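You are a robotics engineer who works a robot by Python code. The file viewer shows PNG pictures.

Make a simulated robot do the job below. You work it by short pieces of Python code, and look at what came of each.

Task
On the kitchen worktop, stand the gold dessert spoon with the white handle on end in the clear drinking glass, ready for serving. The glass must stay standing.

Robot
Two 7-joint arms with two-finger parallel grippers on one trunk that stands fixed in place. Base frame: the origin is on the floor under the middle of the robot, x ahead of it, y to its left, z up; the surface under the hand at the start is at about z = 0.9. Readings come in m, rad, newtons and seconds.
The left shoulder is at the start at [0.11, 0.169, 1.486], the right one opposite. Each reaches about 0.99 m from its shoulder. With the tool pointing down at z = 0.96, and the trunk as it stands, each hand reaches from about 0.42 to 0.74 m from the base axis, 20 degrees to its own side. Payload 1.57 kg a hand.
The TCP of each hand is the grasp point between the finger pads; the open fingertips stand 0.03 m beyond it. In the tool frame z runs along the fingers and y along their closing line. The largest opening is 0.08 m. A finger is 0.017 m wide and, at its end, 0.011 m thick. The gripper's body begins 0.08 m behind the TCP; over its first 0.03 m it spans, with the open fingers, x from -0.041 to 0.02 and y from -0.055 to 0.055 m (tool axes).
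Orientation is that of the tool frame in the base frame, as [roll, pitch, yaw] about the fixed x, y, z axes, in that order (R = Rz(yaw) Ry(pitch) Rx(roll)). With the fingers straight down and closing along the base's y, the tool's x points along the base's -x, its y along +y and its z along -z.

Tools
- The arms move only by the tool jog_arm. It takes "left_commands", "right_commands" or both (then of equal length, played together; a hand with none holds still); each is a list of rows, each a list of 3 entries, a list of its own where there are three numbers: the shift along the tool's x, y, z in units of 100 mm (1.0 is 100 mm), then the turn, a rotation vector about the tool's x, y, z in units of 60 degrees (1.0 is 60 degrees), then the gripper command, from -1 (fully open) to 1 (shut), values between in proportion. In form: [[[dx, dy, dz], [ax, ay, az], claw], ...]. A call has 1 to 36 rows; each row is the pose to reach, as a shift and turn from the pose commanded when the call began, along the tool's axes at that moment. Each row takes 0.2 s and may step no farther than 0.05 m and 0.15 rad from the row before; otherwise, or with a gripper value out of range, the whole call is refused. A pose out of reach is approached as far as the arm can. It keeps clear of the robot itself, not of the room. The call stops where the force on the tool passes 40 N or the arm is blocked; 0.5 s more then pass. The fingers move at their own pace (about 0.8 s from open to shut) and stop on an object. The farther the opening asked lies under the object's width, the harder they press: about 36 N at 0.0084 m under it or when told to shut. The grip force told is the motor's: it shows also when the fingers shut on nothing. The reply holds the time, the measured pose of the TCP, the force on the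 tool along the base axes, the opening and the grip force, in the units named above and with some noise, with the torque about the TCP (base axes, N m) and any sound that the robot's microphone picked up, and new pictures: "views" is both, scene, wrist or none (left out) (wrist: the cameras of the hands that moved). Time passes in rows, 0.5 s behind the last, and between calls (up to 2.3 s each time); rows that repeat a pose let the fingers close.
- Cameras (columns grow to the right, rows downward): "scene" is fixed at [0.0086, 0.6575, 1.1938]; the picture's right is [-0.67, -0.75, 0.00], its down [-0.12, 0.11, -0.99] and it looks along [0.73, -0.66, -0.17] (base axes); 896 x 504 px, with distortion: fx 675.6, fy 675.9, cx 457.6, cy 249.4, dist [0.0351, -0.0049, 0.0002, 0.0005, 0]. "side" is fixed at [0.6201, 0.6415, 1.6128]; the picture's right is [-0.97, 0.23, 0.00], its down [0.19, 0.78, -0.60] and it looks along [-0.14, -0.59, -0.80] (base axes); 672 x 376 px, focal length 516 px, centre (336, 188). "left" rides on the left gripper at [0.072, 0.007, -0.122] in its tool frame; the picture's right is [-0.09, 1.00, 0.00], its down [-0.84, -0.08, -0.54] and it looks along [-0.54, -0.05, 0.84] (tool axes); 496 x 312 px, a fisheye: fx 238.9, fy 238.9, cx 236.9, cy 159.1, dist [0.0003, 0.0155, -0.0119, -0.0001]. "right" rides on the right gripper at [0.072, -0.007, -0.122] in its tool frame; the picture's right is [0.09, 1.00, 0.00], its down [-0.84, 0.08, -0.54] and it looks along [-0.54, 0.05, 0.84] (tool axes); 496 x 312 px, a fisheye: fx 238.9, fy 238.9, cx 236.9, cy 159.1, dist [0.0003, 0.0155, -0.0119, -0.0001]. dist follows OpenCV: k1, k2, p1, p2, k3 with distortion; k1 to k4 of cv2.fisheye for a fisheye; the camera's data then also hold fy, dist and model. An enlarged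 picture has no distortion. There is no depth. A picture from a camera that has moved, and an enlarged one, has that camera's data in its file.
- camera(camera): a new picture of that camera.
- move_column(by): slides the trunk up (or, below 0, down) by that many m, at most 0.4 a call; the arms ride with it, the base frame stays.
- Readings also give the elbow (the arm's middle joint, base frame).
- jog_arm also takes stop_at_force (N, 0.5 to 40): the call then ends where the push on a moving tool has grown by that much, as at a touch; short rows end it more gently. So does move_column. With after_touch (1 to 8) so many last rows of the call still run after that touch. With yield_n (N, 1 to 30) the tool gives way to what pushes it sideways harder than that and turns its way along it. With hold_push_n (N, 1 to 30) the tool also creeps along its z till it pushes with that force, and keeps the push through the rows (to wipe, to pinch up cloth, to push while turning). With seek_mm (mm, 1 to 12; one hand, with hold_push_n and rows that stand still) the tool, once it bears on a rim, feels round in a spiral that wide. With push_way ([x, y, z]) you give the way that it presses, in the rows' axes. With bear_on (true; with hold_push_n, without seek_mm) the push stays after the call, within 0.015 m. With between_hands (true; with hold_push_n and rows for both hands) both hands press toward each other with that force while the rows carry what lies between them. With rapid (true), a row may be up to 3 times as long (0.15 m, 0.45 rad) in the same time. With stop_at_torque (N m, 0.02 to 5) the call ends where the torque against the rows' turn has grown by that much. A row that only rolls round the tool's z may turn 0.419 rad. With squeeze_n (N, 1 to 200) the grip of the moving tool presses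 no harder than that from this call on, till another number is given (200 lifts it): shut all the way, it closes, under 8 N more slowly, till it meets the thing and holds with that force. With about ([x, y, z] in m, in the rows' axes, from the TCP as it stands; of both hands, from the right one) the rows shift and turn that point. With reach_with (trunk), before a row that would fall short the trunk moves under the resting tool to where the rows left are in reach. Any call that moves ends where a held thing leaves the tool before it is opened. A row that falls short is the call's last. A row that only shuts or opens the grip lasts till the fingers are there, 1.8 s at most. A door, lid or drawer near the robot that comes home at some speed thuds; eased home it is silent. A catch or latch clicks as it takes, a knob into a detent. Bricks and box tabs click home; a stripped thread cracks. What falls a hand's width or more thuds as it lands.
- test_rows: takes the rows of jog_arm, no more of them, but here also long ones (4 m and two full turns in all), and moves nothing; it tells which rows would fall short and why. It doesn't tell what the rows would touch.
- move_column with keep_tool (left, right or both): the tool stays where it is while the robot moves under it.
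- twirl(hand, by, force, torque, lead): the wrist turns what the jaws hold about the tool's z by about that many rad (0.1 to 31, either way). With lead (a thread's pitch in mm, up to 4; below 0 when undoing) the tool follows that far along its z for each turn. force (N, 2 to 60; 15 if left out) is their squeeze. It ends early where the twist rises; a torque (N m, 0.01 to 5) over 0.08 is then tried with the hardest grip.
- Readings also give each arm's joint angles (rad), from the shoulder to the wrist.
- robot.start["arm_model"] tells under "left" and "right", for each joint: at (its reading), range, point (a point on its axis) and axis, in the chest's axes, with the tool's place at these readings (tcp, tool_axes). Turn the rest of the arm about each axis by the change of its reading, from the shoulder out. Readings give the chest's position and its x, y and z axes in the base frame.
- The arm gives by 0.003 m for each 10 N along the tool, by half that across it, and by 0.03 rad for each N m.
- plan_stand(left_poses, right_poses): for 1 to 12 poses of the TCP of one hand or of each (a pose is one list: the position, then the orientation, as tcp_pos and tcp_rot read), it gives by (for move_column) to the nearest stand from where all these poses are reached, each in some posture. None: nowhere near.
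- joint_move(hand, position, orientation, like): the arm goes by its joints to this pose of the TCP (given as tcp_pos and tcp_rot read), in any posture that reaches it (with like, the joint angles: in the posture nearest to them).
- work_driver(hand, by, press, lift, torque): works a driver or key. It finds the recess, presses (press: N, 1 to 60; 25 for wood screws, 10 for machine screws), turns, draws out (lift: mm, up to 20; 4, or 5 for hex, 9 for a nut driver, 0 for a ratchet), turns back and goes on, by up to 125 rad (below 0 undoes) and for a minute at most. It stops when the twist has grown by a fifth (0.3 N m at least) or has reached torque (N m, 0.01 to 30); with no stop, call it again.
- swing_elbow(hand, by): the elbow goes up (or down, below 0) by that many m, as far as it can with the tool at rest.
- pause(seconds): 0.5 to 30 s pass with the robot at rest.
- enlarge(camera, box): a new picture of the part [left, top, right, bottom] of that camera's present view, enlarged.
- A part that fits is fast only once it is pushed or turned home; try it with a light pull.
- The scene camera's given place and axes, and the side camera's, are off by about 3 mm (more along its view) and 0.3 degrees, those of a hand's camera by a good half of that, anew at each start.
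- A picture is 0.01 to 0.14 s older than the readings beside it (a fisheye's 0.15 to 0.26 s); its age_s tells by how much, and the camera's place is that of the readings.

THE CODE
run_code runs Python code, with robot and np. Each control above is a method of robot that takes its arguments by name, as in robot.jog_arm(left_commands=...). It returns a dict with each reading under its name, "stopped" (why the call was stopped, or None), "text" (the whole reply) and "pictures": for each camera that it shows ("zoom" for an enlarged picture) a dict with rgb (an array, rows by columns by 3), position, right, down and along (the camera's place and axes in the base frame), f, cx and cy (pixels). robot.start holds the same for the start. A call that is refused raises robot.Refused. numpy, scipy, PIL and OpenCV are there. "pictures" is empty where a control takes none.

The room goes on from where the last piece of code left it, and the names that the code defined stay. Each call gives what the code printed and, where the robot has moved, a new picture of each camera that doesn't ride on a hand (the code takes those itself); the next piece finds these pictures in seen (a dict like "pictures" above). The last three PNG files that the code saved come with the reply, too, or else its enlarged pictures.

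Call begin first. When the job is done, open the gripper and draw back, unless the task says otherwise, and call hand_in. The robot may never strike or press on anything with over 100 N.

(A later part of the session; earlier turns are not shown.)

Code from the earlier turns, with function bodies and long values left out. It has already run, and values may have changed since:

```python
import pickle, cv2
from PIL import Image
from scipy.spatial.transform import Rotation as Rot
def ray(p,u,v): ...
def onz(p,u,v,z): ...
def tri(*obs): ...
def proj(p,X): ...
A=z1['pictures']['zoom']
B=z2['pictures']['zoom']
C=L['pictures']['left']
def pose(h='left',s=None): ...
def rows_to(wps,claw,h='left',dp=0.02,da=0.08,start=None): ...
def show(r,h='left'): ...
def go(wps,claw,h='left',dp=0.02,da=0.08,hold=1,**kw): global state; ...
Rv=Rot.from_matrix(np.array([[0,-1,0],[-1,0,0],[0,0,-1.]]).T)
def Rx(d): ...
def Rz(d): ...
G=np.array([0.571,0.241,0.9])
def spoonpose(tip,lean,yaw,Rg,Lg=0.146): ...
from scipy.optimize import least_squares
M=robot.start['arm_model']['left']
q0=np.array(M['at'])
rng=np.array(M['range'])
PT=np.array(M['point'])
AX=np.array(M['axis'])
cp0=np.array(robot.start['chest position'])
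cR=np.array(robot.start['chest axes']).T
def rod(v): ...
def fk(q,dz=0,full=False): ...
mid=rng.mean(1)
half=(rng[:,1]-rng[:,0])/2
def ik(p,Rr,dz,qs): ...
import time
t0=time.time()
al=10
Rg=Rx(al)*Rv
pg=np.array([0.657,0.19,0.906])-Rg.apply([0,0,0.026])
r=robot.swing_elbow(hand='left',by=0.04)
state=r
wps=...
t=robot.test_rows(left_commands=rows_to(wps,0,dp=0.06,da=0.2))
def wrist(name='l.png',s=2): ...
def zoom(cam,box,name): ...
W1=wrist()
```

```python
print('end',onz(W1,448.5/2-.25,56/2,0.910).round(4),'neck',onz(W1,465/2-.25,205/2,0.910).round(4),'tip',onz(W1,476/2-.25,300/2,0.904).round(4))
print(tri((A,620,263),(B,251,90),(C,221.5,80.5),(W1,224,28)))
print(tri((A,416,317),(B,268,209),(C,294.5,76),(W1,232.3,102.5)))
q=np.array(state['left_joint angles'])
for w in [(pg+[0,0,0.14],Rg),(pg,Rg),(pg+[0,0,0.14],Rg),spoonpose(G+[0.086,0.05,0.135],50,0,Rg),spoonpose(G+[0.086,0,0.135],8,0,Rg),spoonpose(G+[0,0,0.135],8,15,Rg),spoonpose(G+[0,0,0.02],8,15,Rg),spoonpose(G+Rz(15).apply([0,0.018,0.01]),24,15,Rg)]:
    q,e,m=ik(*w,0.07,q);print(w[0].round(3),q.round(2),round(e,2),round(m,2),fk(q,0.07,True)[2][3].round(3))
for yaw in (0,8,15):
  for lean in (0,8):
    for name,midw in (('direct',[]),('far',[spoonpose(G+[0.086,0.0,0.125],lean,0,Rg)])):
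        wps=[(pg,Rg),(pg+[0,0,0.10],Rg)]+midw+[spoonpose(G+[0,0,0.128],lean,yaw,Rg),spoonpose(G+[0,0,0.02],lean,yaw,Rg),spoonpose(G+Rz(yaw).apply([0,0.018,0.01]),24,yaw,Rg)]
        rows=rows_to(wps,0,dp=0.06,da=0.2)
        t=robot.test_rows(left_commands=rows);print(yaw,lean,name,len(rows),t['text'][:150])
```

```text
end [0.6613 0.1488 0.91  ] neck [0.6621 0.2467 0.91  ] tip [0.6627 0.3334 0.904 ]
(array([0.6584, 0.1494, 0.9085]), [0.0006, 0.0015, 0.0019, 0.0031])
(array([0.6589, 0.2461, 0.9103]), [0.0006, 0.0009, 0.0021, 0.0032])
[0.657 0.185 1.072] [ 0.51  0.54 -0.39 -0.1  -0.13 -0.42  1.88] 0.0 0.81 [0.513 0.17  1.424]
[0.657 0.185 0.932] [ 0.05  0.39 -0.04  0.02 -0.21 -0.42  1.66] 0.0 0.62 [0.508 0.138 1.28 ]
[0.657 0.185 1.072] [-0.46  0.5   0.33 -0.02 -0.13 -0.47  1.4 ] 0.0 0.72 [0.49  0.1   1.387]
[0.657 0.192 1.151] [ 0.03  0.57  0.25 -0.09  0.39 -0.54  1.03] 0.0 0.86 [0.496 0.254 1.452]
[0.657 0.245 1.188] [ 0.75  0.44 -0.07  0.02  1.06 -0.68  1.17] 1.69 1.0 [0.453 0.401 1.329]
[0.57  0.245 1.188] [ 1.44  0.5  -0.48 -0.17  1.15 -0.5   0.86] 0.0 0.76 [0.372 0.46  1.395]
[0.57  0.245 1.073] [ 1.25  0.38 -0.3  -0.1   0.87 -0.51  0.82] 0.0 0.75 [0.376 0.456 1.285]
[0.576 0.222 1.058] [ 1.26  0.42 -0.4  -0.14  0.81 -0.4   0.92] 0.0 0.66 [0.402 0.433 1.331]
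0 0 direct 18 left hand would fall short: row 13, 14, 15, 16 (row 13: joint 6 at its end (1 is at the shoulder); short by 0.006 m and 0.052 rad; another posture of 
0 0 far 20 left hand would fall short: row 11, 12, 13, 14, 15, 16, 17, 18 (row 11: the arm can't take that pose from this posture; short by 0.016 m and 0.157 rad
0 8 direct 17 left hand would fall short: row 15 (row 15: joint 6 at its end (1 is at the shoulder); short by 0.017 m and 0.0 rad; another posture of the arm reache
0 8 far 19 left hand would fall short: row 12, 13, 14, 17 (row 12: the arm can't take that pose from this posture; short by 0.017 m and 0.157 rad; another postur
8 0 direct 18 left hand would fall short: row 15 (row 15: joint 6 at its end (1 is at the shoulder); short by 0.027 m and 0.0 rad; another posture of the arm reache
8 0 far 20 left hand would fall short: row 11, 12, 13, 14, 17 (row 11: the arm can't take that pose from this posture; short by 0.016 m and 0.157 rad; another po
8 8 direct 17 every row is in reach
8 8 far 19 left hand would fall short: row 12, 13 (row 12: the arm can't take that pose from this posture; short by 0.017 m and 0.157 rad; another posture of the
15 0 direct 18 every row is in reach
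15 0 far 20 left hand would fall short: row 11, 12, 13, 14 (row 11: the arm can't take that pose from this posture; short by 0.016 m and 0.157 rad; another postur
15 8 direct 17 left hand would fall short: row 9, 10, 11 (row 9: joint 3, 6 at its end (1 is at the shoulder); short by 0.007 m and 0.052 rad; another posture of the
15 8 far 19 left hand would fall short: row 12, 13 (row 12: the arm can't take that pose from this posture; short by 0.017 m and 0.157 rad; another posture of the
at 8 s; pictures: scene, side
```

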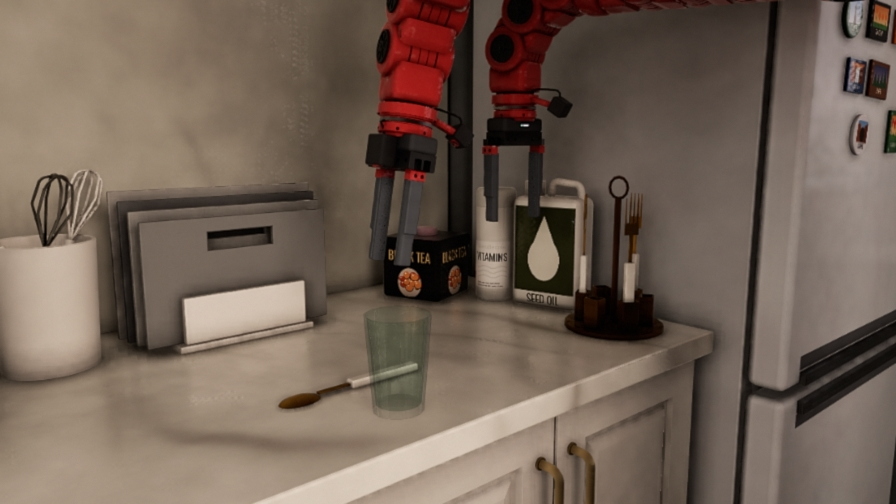

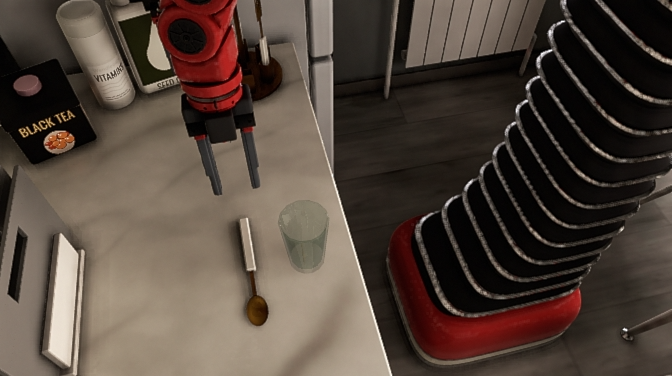

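```python
Rg=Rz(-0.5)*Rx(10)*Rv
pg=np.array([0.659,0.193,0.906])-Rg.apply([0,0,0.026])
r=go([(pg+[0,0,0.035],Rg)],0.0,views='none',hold=2)
W2=wrist()
print('end',onz(W2,224,28,0.910))
Z1=zoom('scene',[300,280,480,420],'z1.png');Z2=zoom('side',[190,170,330,330],'z2.png')
```

```text
None {'time_s': 10.3, 'left_tcp_pos': [0.6637, 0.1877, 0.9621], 'left_tcp_rot': [-3.139, 0.177, -1.579], 'left_ft_force': [0.4, -0.7, 0.9], 'left_mean force': [0.32, -0.06, -0.04], 'left_moment': [-0.01, 0.0, 0.0], 'left_gripper_width': 0.0399, 'left_grip_force': 0.1, 'left_joint angles': [0.469, 0.492, -0.354, -0.098, -0.258, -0.386, 1.915], 'left_elbow': [0.4988, 0.1799, 1.3266], "left joints allow a turn about the tool's z of": [4.887, -1.396], 'chest position': [0.0056, -0.0002, 1.4664]}
end [0.66389013 0.12712242 0.91      ]
at 10 s; pictures: scene, side, l.png, z1.png, z2.png
```

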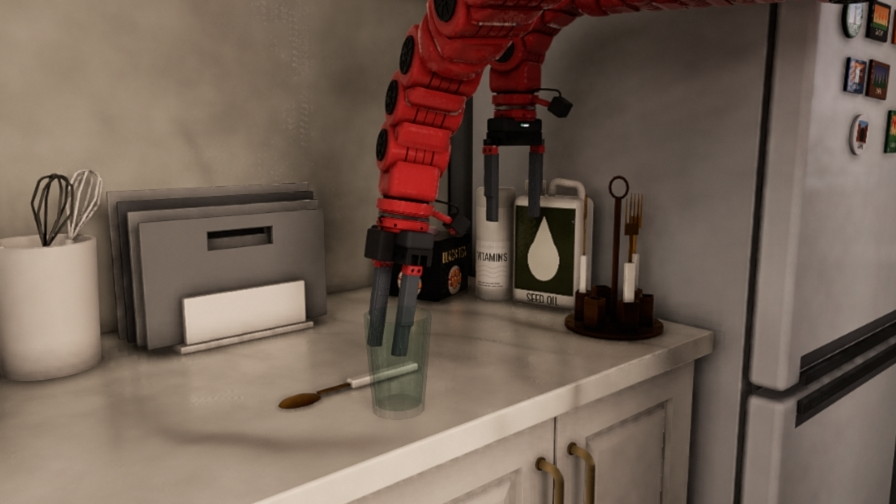

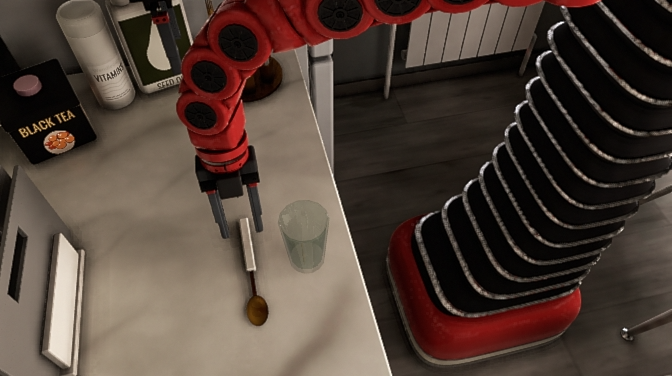

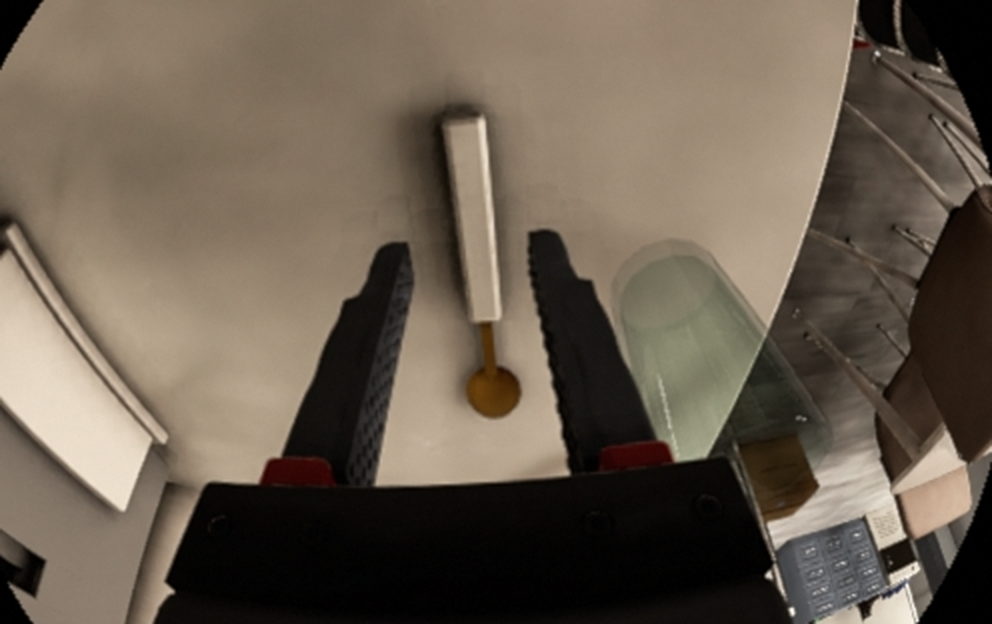

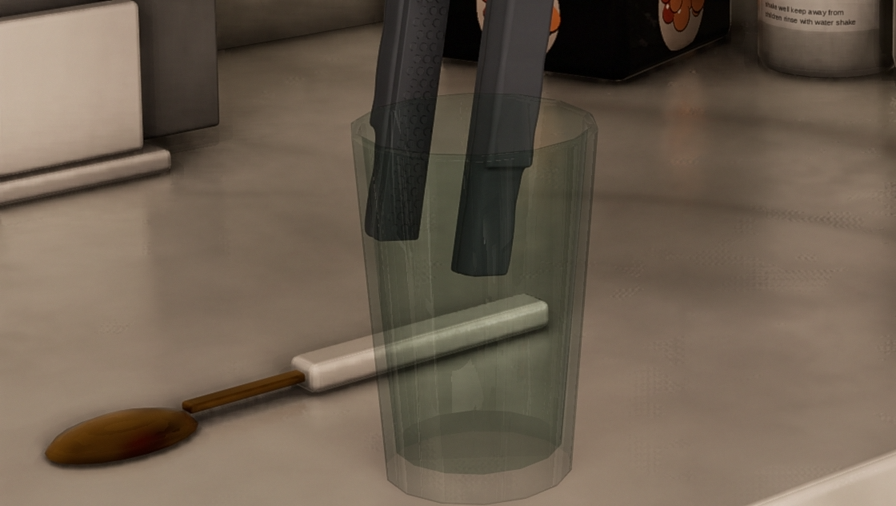

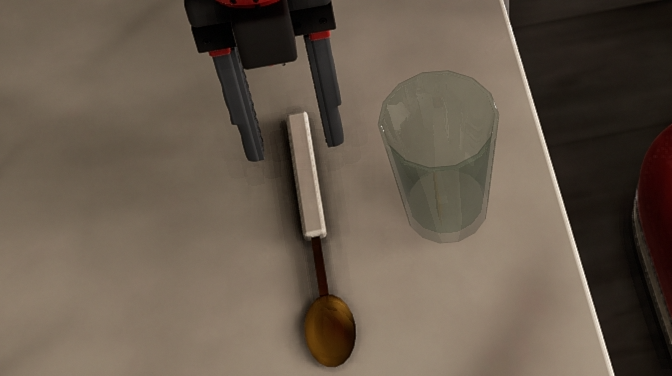

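```python
p,Rt=pose()
print('end',onz(W2,464/2-.25,120/2-.25,0.910).round(4),'neck',onz(W2,486/2-.25,320/2-.25,0.910).round(4),'tip',onz(W2,495/2-.25,417/2-.25,0.904).round(4))
print(tri((W1,224,29),(W2,231.75,59.75),(C,222.5,80.5)),tri((W1,232.3,102.5),(W2,242.75,159.75),(C,294,76)))
for s in (1,-1):
    for xx in (-0.0085,0.0085):
        X=p+Rt.apply([xx,s*0.02,0.03])
        print(s,xx,X.round(4),'W',(proj(W2,X)*2+.5).round(0),'Z1',proj(Z1,X).round(0),'Z2',proj(Z2,X).round(0))
```

```text
end [0.6614 0.1503 0.91  ] neck [0.6618 0.2449 0.91  ] tip [0.6632 0.3302 0.904 ]
(array([0.6605, 0.1515, 0.9028]), [0.0014, 0.0017, 0.0027]) (array([0.6608, 0.2481, 0.9057]), [0.0017, 0.0013, 0.0031])
1 -0.0085 [0.6439 0.2015 0.934 ] W [[528. 274.]] Z1 [[439. 274.]] Z2 [[322. 152.]]
1 0.0085 [0.6438 0.1848 0.931 ] W [[526. 231.]] Z1 [[480. 272.]] Z2 [[320. 134.]]
-1 -0.0085 [0.6839 0.2012 0.9341] W [[418. 283.]] Z1 [[371. 245.]] Z2 [[261. 164.]]
-1 0.0085 [0.6838 0.1844 0.9311] W [[411. 240.]] Z1 [[412. 244.]] Z2 [[259. 145.]]
at 10 s; pictures: none, as the robot has not moved
```

```python
def rel(d,claw,Q=None,dp=0.01,da=0.06,hold=2,**kw):
    p,Rt=pose()
    return go([(p+np.array(d),(Q*Rt if Q is not None else Rt))],claw,dp=dp,da=da,hold=hold,views='none',**kw)
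r=rel([-0.0035,0,-0.02],0.0)
r=rel([0,0,-0.0095],0.0,dp=0.002,stop_at_force=3)
p,Rt=pose();print('low corner',p+Rt.apply([0.0085,0,0.03]))
W3=wrist()
Z1=zoom('scene',[300,300,480,420],'z1.png');Z2=zoom('side',[190,170,330,330],'z2.png')
```

```text
None {'time_s': 11.4, 'left_tcp_pos': [0.6577, 0.1884, 0.9465], 'left_tcp_rot': [-3.138, 0.179, -1.579], 'left_ft_force': [-1.1, 0.3, 0.5], 'left_mean force': [0.54, 0.07, 0.07], 'left_moment': [-0.01, -0.05, -0.04], 'left_gripper_width': 0.0399, 'left_grip_force': 0.1, 'left_joint angles': [0.45, 0.478, -0.337, -0.096, -0.288, -0.375, 1.915], 'left_elbow': [0.5001, 0.1788, 1.3084], "left joints allow a turn about the tool's z of": [4.887, -1.396], 'chest position': [0.0055, -0.0002, 1.4664]}
None {'time_s': 13.0, 'left_tcp_pos': [0.6578, 0.1877, 0.9359], 'left_tcp_rot': [-3.139, 0.179, -1.579], 'left_ft_force': [0.3, 0.7, 0.1], 'left_mean force': [0.34, 0.23, 0.11], 'left_moment': [-0.01, 0.04, 0.03], 'left_gripper_width': 0.0399, 'left_grip_force': 0.0, 'left_joint angles': [0.429, 0.463, -0.318, -0.084, -0.312, -0.379, 1.906], 'left_elbow': [0.4969, 0.179, 1.3002], "left joints allow a turn about the tool's z of": [4.887, -1.222], 'chest position': [0.0055, -0.0002, 1.4664]}
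low corner [0.65785298 0.18467663 0.90486604]
at 13 s; pictures: scene, side, l.png, z1.png, z2.png
```

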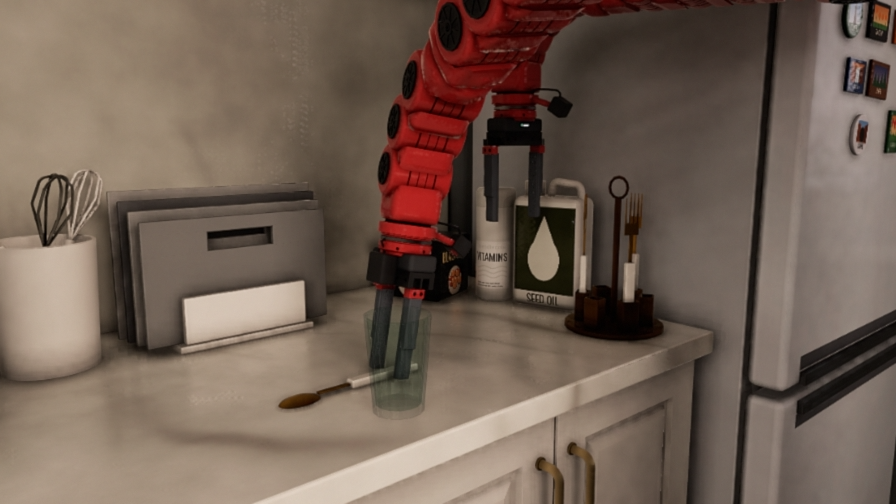

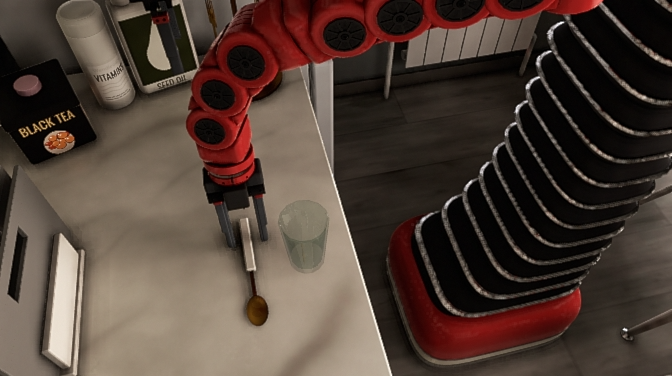

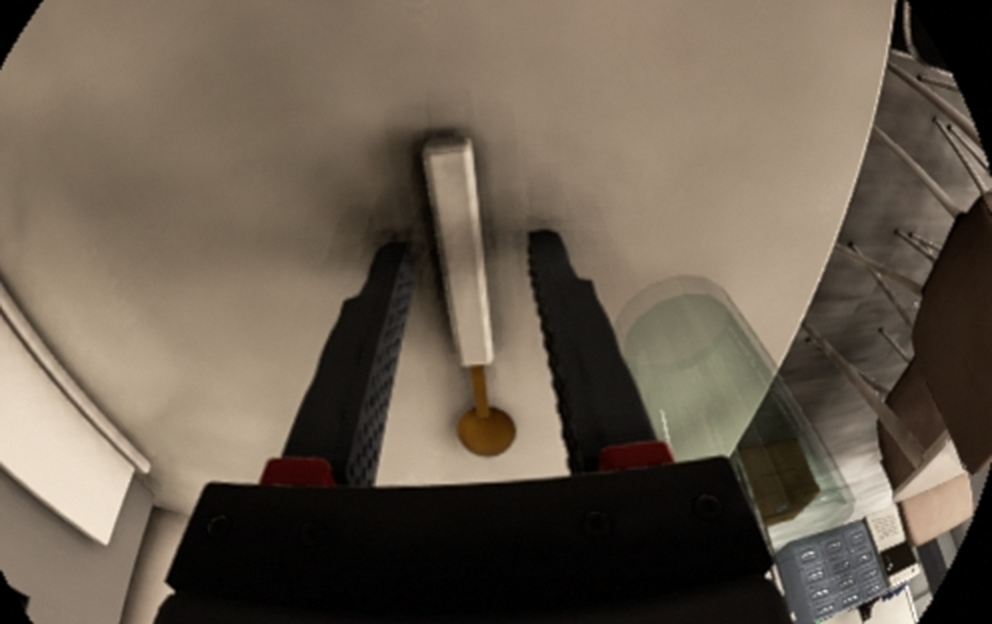

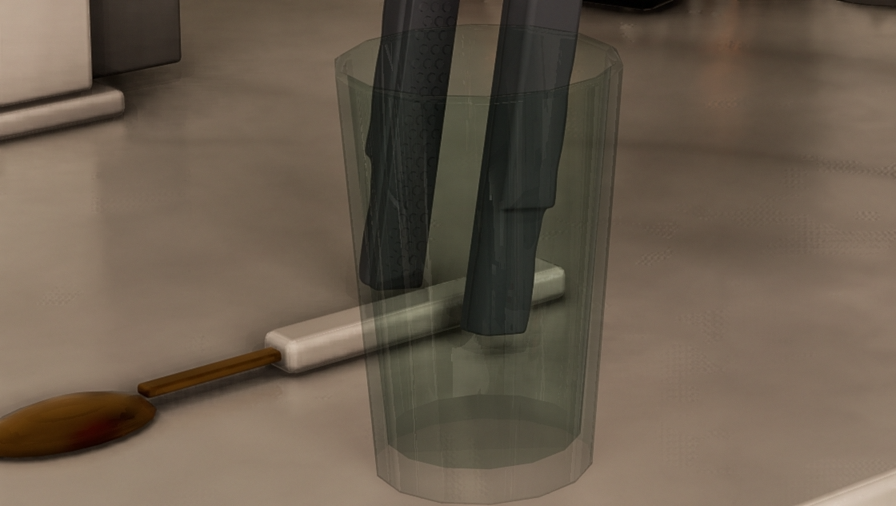

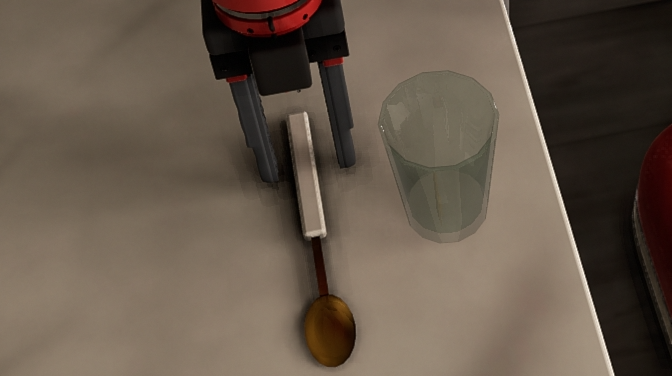

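```python
r=rel([0.003,0.002,0],0.0)
r=rel([0,0,-0.008],0.0,dp=0.001,stop_at_force=2.5)
p,Rt=pose();print('low corner',p+Rt.apply([0.0085,0,0.03]))
W3=wrist()
Z1=zoom('scene',[330,330,450,410],'z1.png')
```

```text
None {'time_s': 13.7, 'left_tcp_pos': [0.662, 0.1886, 0.9349], 'left_tcp_rot': [-3.138, 0.177, -1.579], 'left_ft_force': [-0.4, 0.6, -0.1], 'left_mean force': [0.66, 0.25, 0.48], 'left_moment': [-0.04, 0.01, -0.01], 'left_gripper_width': 0.0399, 'left_grip_force': 0.0, 'left_joint angles': [0.412, 0.452, -0.302, -0.068, -0.321, -0.389, 1.881], 'left_elbow': [0.4996, 0.178, 1.2962], "left joints allow a turn about the tool's z of": [4.712, -1.396], 'chest position': [0.0056, -0.0002, 1.4664]}
stopped in row 7 (left hand): the force on the tool changed by as much as was asked; the commanded pose now lies on the row's line, as far along as the tool got {'time_s': 15.7, 'left_tcp_pos': [0.6605, 0.1911, 0.9312], 'left_tcp_rot': [-3.139, 0.177, -1.579], 'left_ft_force': [0.6, -0.3, 2.0], 'left_moment': [-0.04, 0.07, -0.02], 'left_gripper_width': 0.0399, 'left_grip_force': 0.1, 'left_joint angles': [0.407, 0.449, -0.297, -0.065, -0.328, -0.389, 1.878], 'left_elbow': [0.4977, 0.1787, 1.2907], "left joints allow a turn about the tool's z of": [4.712, -1.396], 'chest position': [0.0053, -0.0002, 1.4665]}
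low corner [0.66055247 0.18801457 0.90017215]
at 16 s; pictures: scene, side, l.png, z1.png
```

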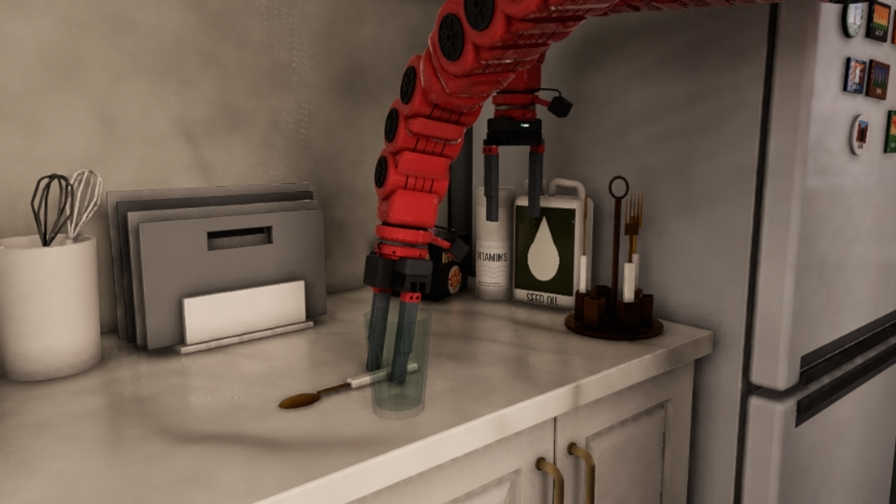

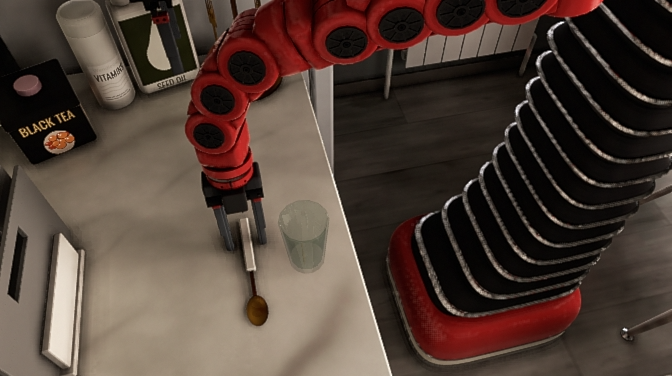

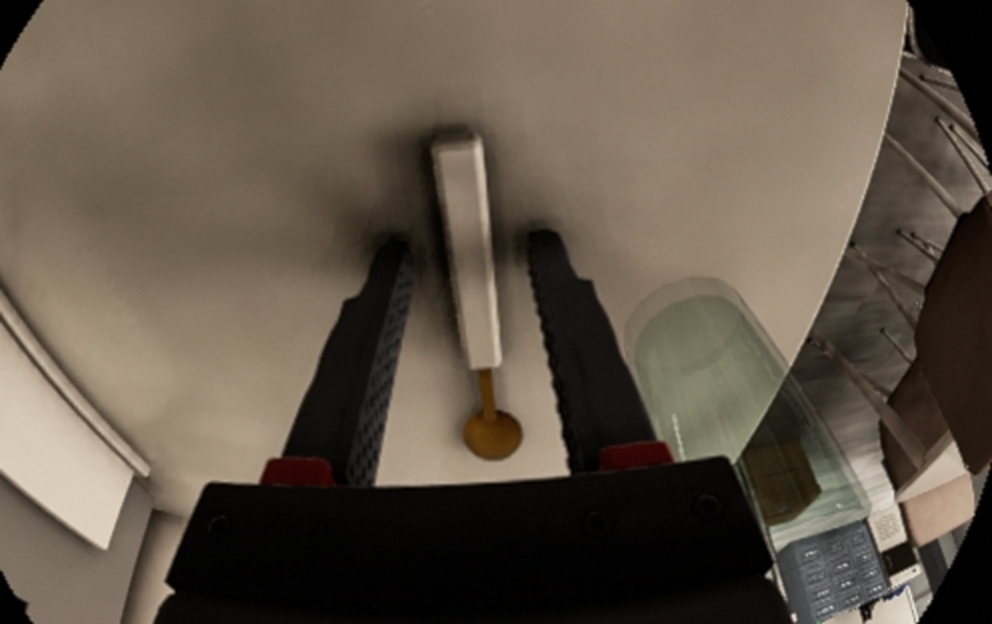

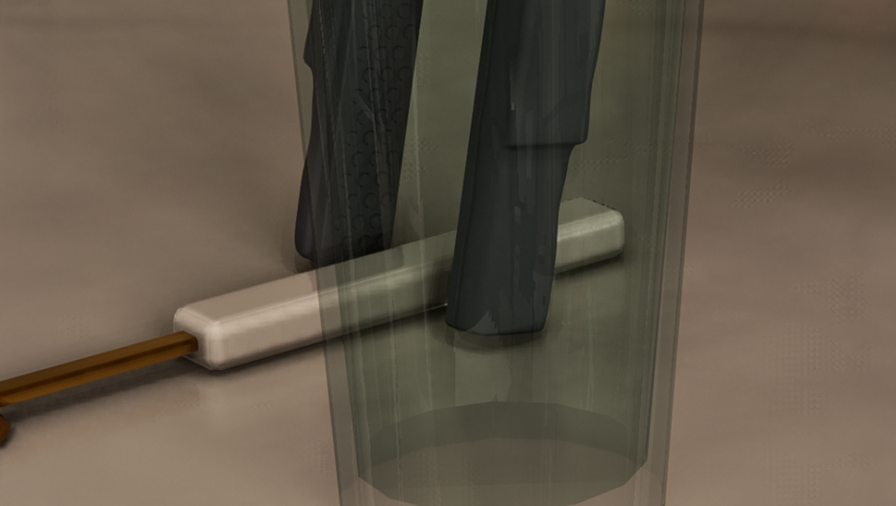

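```python
r=rel([0,0,0.0015],0.0)
r=rel([0,0,0],1.0,hold=7,squeeze_n=25)
grasp=pose()
W4=wrist('l0.png')
r=rel([0,0,0.03],1.0,dp=0.005,hold=3)
W5=wrist()
Z1=zoom('scene',[260,280,460,440],'z1.png')
```

```text
None {'time_s': 16.3, 'left_tcp_pos': [0.6604, 0.1916, 0.9314], 'left_tcp_rot': [-3.139, 0.177, -1.579], 'left_ft_force': [0.3, -0.7, 0.5], 'left_mean force': [-0.12, -0.01, -0.03], 'left_moment': [0.0, 0.03, 0.01], 'left_gripper_width': 0.0399, 'left_grip_force': 0.1, 'left_joint angles': [0.41, 0.45, -0.298, -0.068, -0.326, -0.387, 1.88], 'left_elbow': [0.4986, 0.1775, 1.2955], "left joints allow a turn about the tool's z of": [4.712, -1.396], 'chest position': [0.0055, -0.0001, 1.4664]}
None {'time_s': 19.1, 'left_tcp_pos': [0.6604, 0.1919, 0.9321], 'left_tcp_rot': [3.14, 0.179, -1.577], 'left_ft_force': [0.5, 0.0, 2.8], 'left_mean force': [0.37, 0.1, 0.97], 'left_moment': [0.05, -0.01, -0.01], 'left_gripper_width': 0.014, 'left_grip_force': 20.4, 'left_joint angles': [0.403, 0.447, -0.295, -0.063, -0.33, -0.393, 1.874], 'left_elbow': [0.4997, 0.177, 1.2902], "left joints allow a turn about the tool's z of": [4.712, -1.396], 'chest position': [0.0053, -0.0002, 1.4664]}
None {'time_s': 21.2, 'left_tcp_pos': [0.6595, 0.1911, 0.9621], 'left_tcp_rot': [3.138, 0.178, -1.579], 'left_ft_force': [0.1, -0.7, -1.2], 'left_mean force': [-0.21, -0.04, -0.18], 'left_moment': [-0.02, -0.02, 0.03], 'left_gripper_width': 0.014, 'left_grip_force': 20.5, 'left_joint angles': [0.475, 0.496, -0.356, -0.103, -0.251, -0.382, 1.911], 'left_elbow': [0.5038, 0.1784, 1.325], "left joints allow a turn about the tool's z of": [4.887, -1.047], 'chest position': [0.0056, -0.0001, 1.4664]}
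at 21 s; pictures: scene, side, l0.png, l.png, z1.png
```

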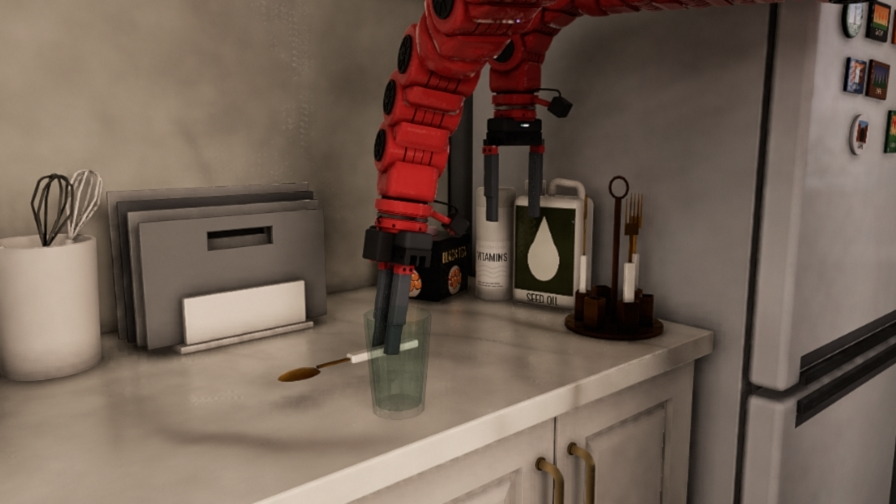

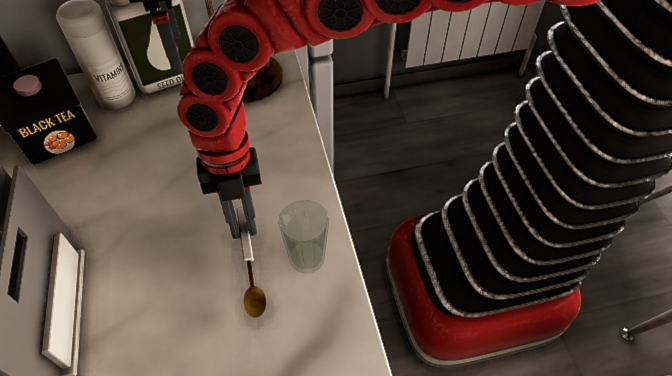

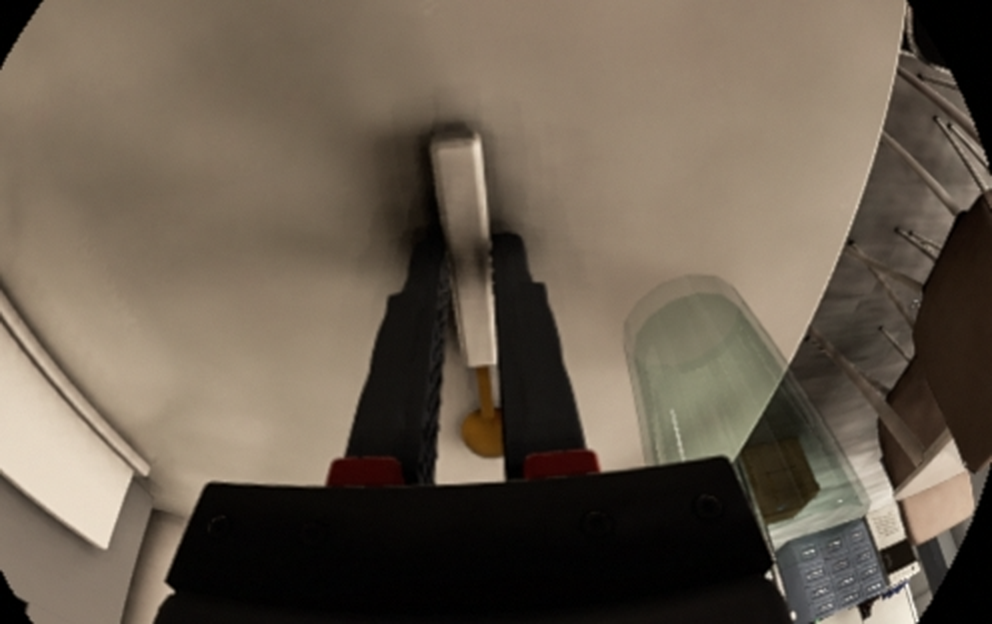

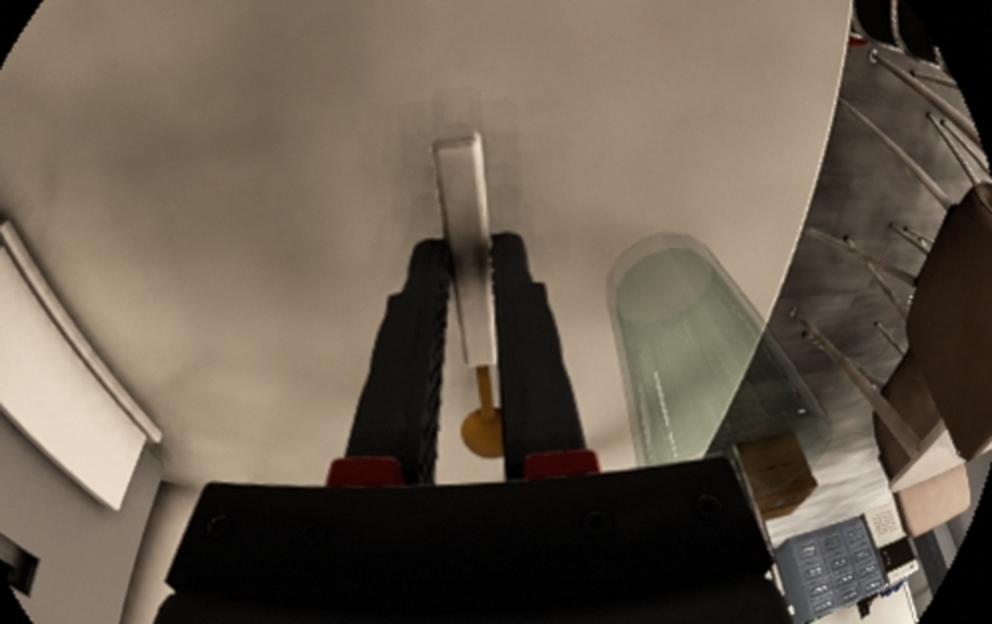

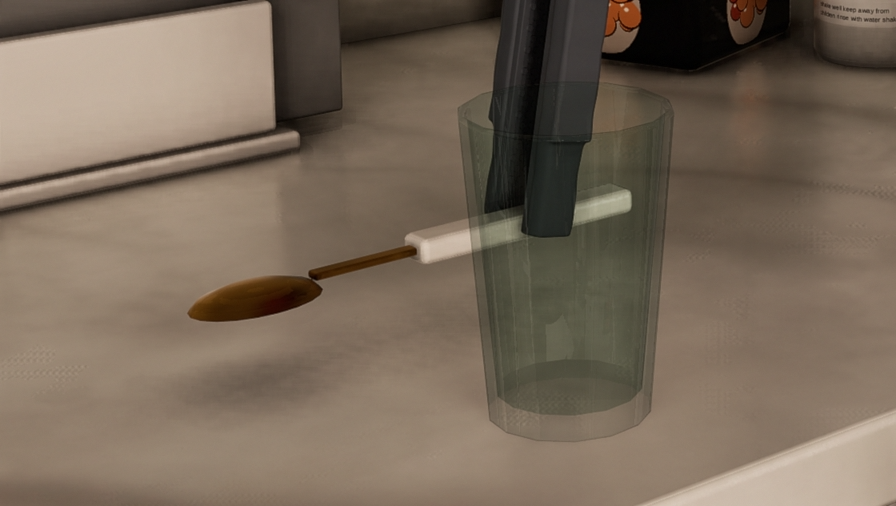

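```python
pG,RG=grasp
tipT=RG.inv().apply(np.array([0.6612,0.336,0.903])-pG)
endT=RG.inv().apply(np.array([0.6600,0.151,0.9055])-pG)
print(tipT,endT)
G=np.array([0.573,0.242,0.9])
def sp(tip,lean,yaw):
    Rf=Rz(yaw)*Rx(-90+lean)*Rz(0.5)*RG
    return np.array(tip)-Rf.apply(tipT),Rf
r=rel([0,0,0.09],1.0,dp=0.012)
def clear(rows):
    p0,R0=pose();out=[]
    for d,a,c in rows:
        p=p0+R0.apply(np.array(d)*0.1);Rr=R0*Rot.from_rotvec(np.array(a)*np.pi/3)
        out.append((p+Rr.apply(tipT)).round(3))
    return np.array(out)
for yaw in (8,12,15,20):
  for lean in (0,4,8):
        wps=[sp(G+[0,0,0.135],lean,yaw),sp(G+[0,0,0.02],lean,yaw),sp(G+Rz(yaw).apply([0,0.018,0.01]),24,yaw)]
        rows=rows_to(wps,1,dp=0.03,da=0.1)
        t=robot.test_rows(left_commands=rows);print(yaw,lean,len(rows),t['text'][:150])
print(clear(rows_to([sp(G+[0,0,0.135],4,12)],1,dp=0.03,da=0.1)))
```

```text
[-1.36618630e-01  7.49083457e-06  5.42918944e-02] [0.04498419 0.00011617 0.01889283]
None {'time_s': 23.3, 'left_tcp_pos': [0.6576, 0.19, 1.0548], 'left_tcp_rot': [3.14, 0.178, -1.577], 'left_ft_force': [0.3, -0.4, -0.5], 'left_mean force': [-0.94, -0.28, 0.89], 'left_moment': [0.01, 0.01, 0.0], 'left_gripper_width': 0.014, 'left_grip_force': 20.4, 'left_joint angles': [0.726, 0.579, -0.546, -0.096, -0.019, -0.442, 1.929], 'left_elbow': [0.4861, 0.1912, 1.3901], "left joints allow a turn about the tool's z of": [4.887, -1.222], 'chest position': [0.0053, 0.0007, 1.4599]}
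8 0 25 left hand would fall short: row 19, 20, 21 (row 19: joint 6 at its end (1 is at the shoulder); short by 0.007 m and 0.0 rad; another posture of the ar
8 4 24 every row is in reach
8 8 22 every row is in reach
12 0 25 left hand would fall short: row 20 (row 20: joint 6 at its end (1 is at the shoulder); short by 0.006 m and 0.0 rad; another posture of the arm reache
12 4 24 every row is in reach
12 8 22 every row is in reach
15 0 25 every row is in reach
15 4 24 every row is in reach
15 8 22 left hand would fall short: row 7, 8, 9 (row 7: joint 3, 6 at its end (1 is at the shoulder); short by 0.012 m and 0.087 rad; another posture of the a
20 0 26 left hand would fall short: row 7, 8, 9, 10, 11 (row 7: joint 3, 6 at its end (1 is at the shoulder); short by 0.012 m and 0.087 rad; another posture 
20 4 24 left hand would fall short: row 6, 7, 8, 9, 10, 11, 12, 13 (row 6: joint 3, 6 at its end (1 is at the shoulder); short by 0.007 m and 0.052 rad; anoth
20 8 22 left hand would fall short: row 6, 7, 8, 9, 10, 11, 12, 13, 14, 15, 16 (row 6: joint 3, 6 at its end (1 is at the shoulder); short by 0.011 m and 0.08
[[0.652 0.335 1.02 ]
 [0.645 0.335 1.015]
 [0.639 0.334 1.01 ]
 [0.633 0.331 1.006]
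 [0.626 0.327 1.003]
 [0.621 0.323 1.001]
 [0.615 0.317 0.999]
 [0.61  0.311 0.998]
 [0.604 0.304 0.999]
 [0.599 0.296 1.   ]
 [0.595 0.288 1.003]
 [0.59  0.279 1.007]
 [0.585 0.27  1.012]
 [0.581 0.261 1.018]
 [0.577 0.251 1.026]
 [0.573 0.242 1.035]]
at 23 s; pictures: scene, side
```

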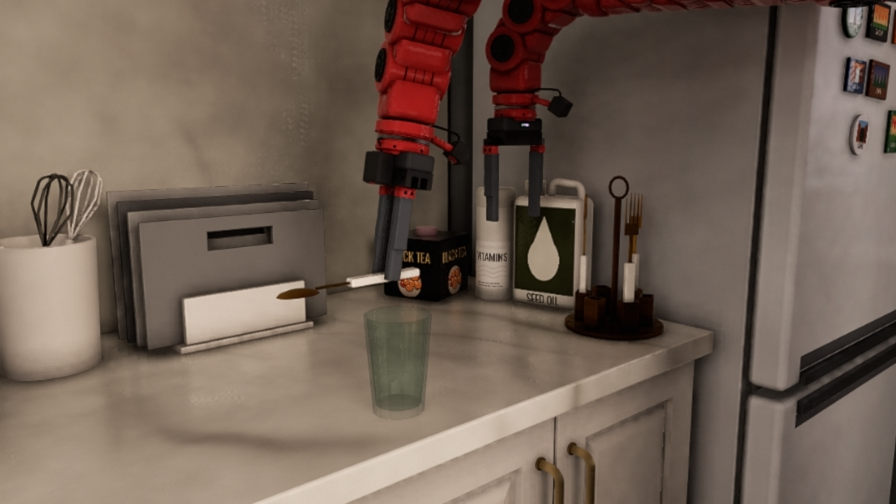

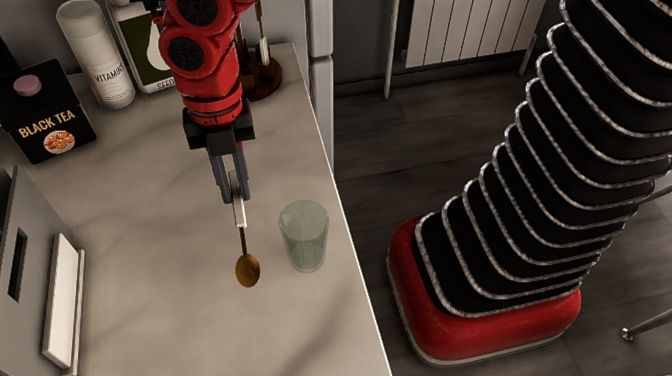

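```python
yaw,lean=12,4
ok=None
for off in ([0.03,0.08,0.135],[0.02,0.08,0.135],[0.04,0.07,0.135],[0.0,0.09,0.135]):
    w1=sp(G+off,lean,yaw)
    wps=[w1,sp(G+[0,0,0.135],lean,yaw),sp(G+[0,0,0.02],lean,yaw),sp(G+Rz(yaw).apply([0,0.018,0.01]),24,yaw)]
    t=robot.test_rows(left_commands=rows_to(wps,1,dp=0.03,da=0.1))
    c=clear(rows_to([w1],1))
    print(off,t['text'][:160],'min r',np.linalg.norm(c[:,:2]-G[:2],axis=1).min().round(3),'min z',c[:,2].min())
    if ok is None and 'every row' in t['text']: ok=w1
if ok is not None:
    r=go([ok],1.0,dp=0.015,da=0.06,hold=2,views='none')
    W6=wrist()
```

```text
[0.03, 0.08, 0.135] left hand would fall short: row 16 (row 16: joint 6 at its end (1 is at the shoulder); short by 0.013 m and 0.087 rad; another posture of the arm reaches the la min r 0.085 min z 0.998
[0.02, 0.08, 0.135] left hand would fall short: row 16 (row 16: joint 6 at its end (1 is at the shoulder); short by 0.007 m and 0.052 rad; another posture of the arm reaches the la min r 0.082 min z 0.998
[0.04, 0.07, 0.135] left hand would fall short: row 16 (row 16: joint 6 at its end (1 is at the shoulder); short by 0.012 m and 0.105 rad; another posture of the arm reaches the la min r 0.081 min z 0.998
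[0.0, 0.09, 0.135] every row is in reach min r 0.09 min z 0.998
None {'time_s': 29.1, 'left_tcp_pos': [0.5727, 0.3479, 1.1759], 'left_tcp_rot': [3.141, -1.291, -1.37], 'left_ft_force': [0.0, -0.8, -0.6], 'left_moment': [-0.01, 0.03, -0.02], 'left_gripper_width': 0.014, 'left_grip_force': 20.3, 'left_joint angles': [1.019, 0.492, -0.094, -0.051, 1.052, -0.682, 1.058], 'left_elbow': [0.3683, 0.4969, 1.3277], 'left hand out of reach, approached as far as the arm can': 'row 26 (row 26: joint 6 at its end (1 is at the shoulder); short by 0.004 m and 0.035 rad)', "left joints allow a turn about the tool's z of": [4.014, -1.92], 'chest position': [0.0055, 0.0025, 1.4587]}
at 29 s; pictures: scene, side, l.png
```

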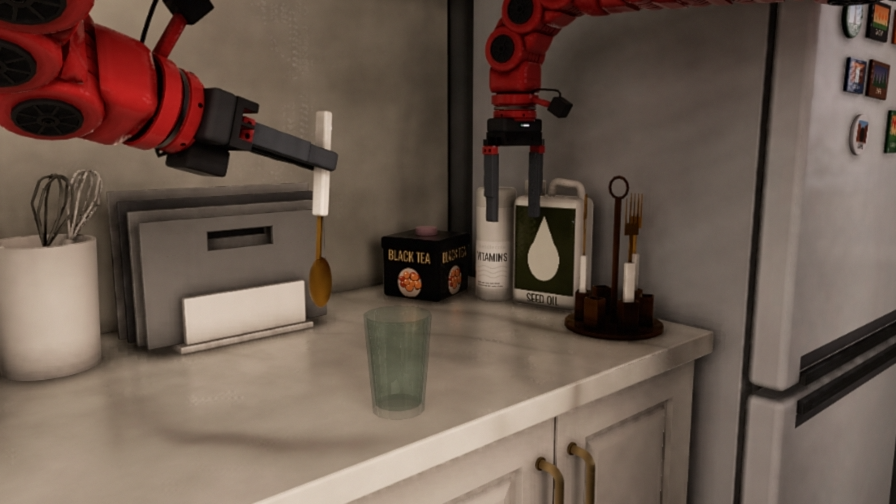

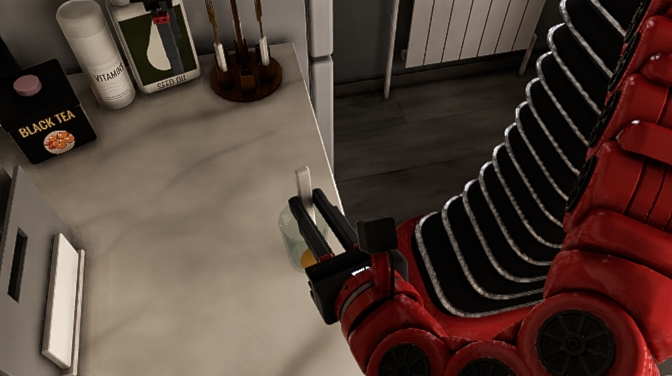

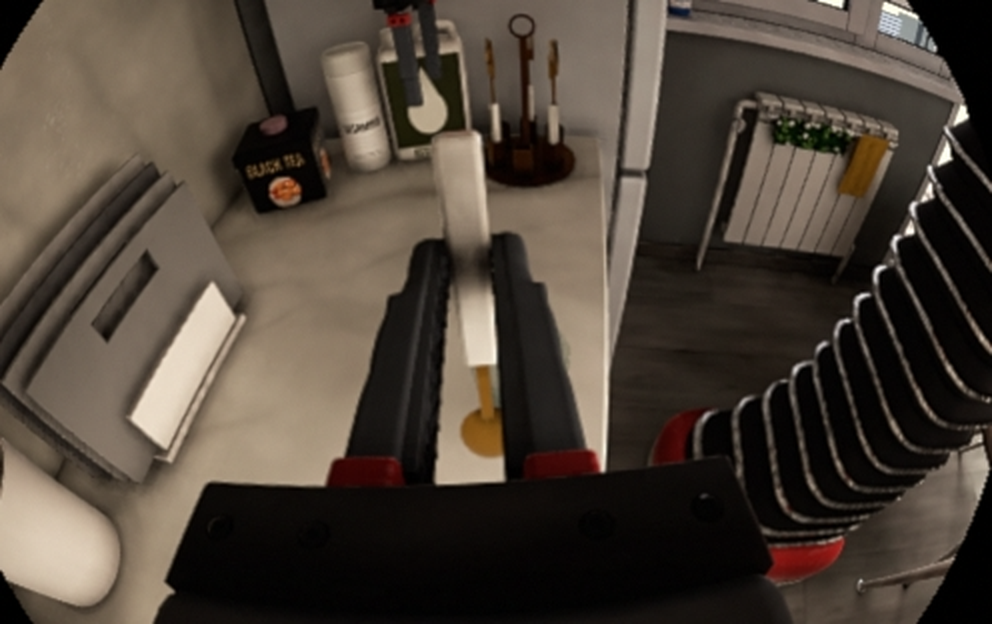

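```python
p,Rt=pose();print('tip',p+Rt.apply(tipT), 'aim',ok[0],ok[1].as_euler('xyz'))
good=[]
for yaw in (12,16,20,24):
  for lean in (4,8):
    wps=[sp(G+[0,0,0.135],lean,yaw),sp(G+[0,0,0.02],lean,yaw),sp(G+Rz(yaw).apply([0,0.018,0.01]),24,yaw)]
    t=robot.test_rows(left_commands=rows_to(wps,1,dp=0.012,da=0.06));print(yaw,lean,t['text'][:150])
    if 'every row' in t['text']:good.append((yaw,lean))
for c in [(20,8),(16,8),(20,4),(16,4)]:
    if c in good:
        yaw,lean=c;break
else: yaw=None
print(yaw,lean)
if yaw:
    r=go([sp(G+[0,0,0.135],lean,yaw)],1.0,dp=0.01,da=0.05,hold=3,views='none')
    p,Rt=pose();print('tip',p+Rt.apply(tipT))
    W6=wrist()
    Z1=zoom('scene',[300,130,500,430],'z1.png');Z2=zoom('side',[220,130,400,300],'z2.png')
```

```text
tip [0.57554357 0.33373048 1.02960099] aim [0.56950196 0.35065753 1.18078038] [ 3.12977988 -1.32197047 -1.35127544]
12 4 every row is in reach
12 8 every row is in reach
16 4 every row is in reach
16 8 every row is in reach
20 4 every row is in reach
20 8 left hand would fall short: row 9 (row 9: joint 2, 3 at its end (1 is at the shoulder); short by 0.004 m and 0.0 rad; another posture of the arm reach
24 4 left hand would fall short: row 8 (row 8: joint 2, 3 at its end (1 is at the shoulder); short by 0.004 m and 0.017 rad; another posture of the arm rea
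24 8 left hand would fall short: row 8, 9, 10, 11 (row 8: joint 2, 3 at its end (1 is at the shoulder); short by 0.006 m and 0.017 rad; another posture of 
16 8
None {'time_s': 32.6, 'left_tcp_pos': [0.5719, 0.2505, 1.181], 'left_tcp_rot': [-3.131, -1.259, -1.305], 'left_ft_force': [0.3, -1.0, -0.9], 'left_mean force': [0.1, -0.09, -0.31], 'left_moment': [-0.01, 0.02, -0.01], 'left_gripper_width': 0.014, 'left_grip_force': 20.8, 'left_joint angles': [1.513, 0.627, -0.6, -0.195, 1.518, -0.531, 0.881], 'left_elbow': [0.3611, 0.438, 1.3882], "left joints allow a turn about the tool's z of": [4.538, -2.269], 'chest position': [0.004, 0.002, 1.4584]}
tip [0.57501166 0.24123087 1.03431442]
at 33 s; pictures: scene, side, l.png, z1.png, z2.png
```

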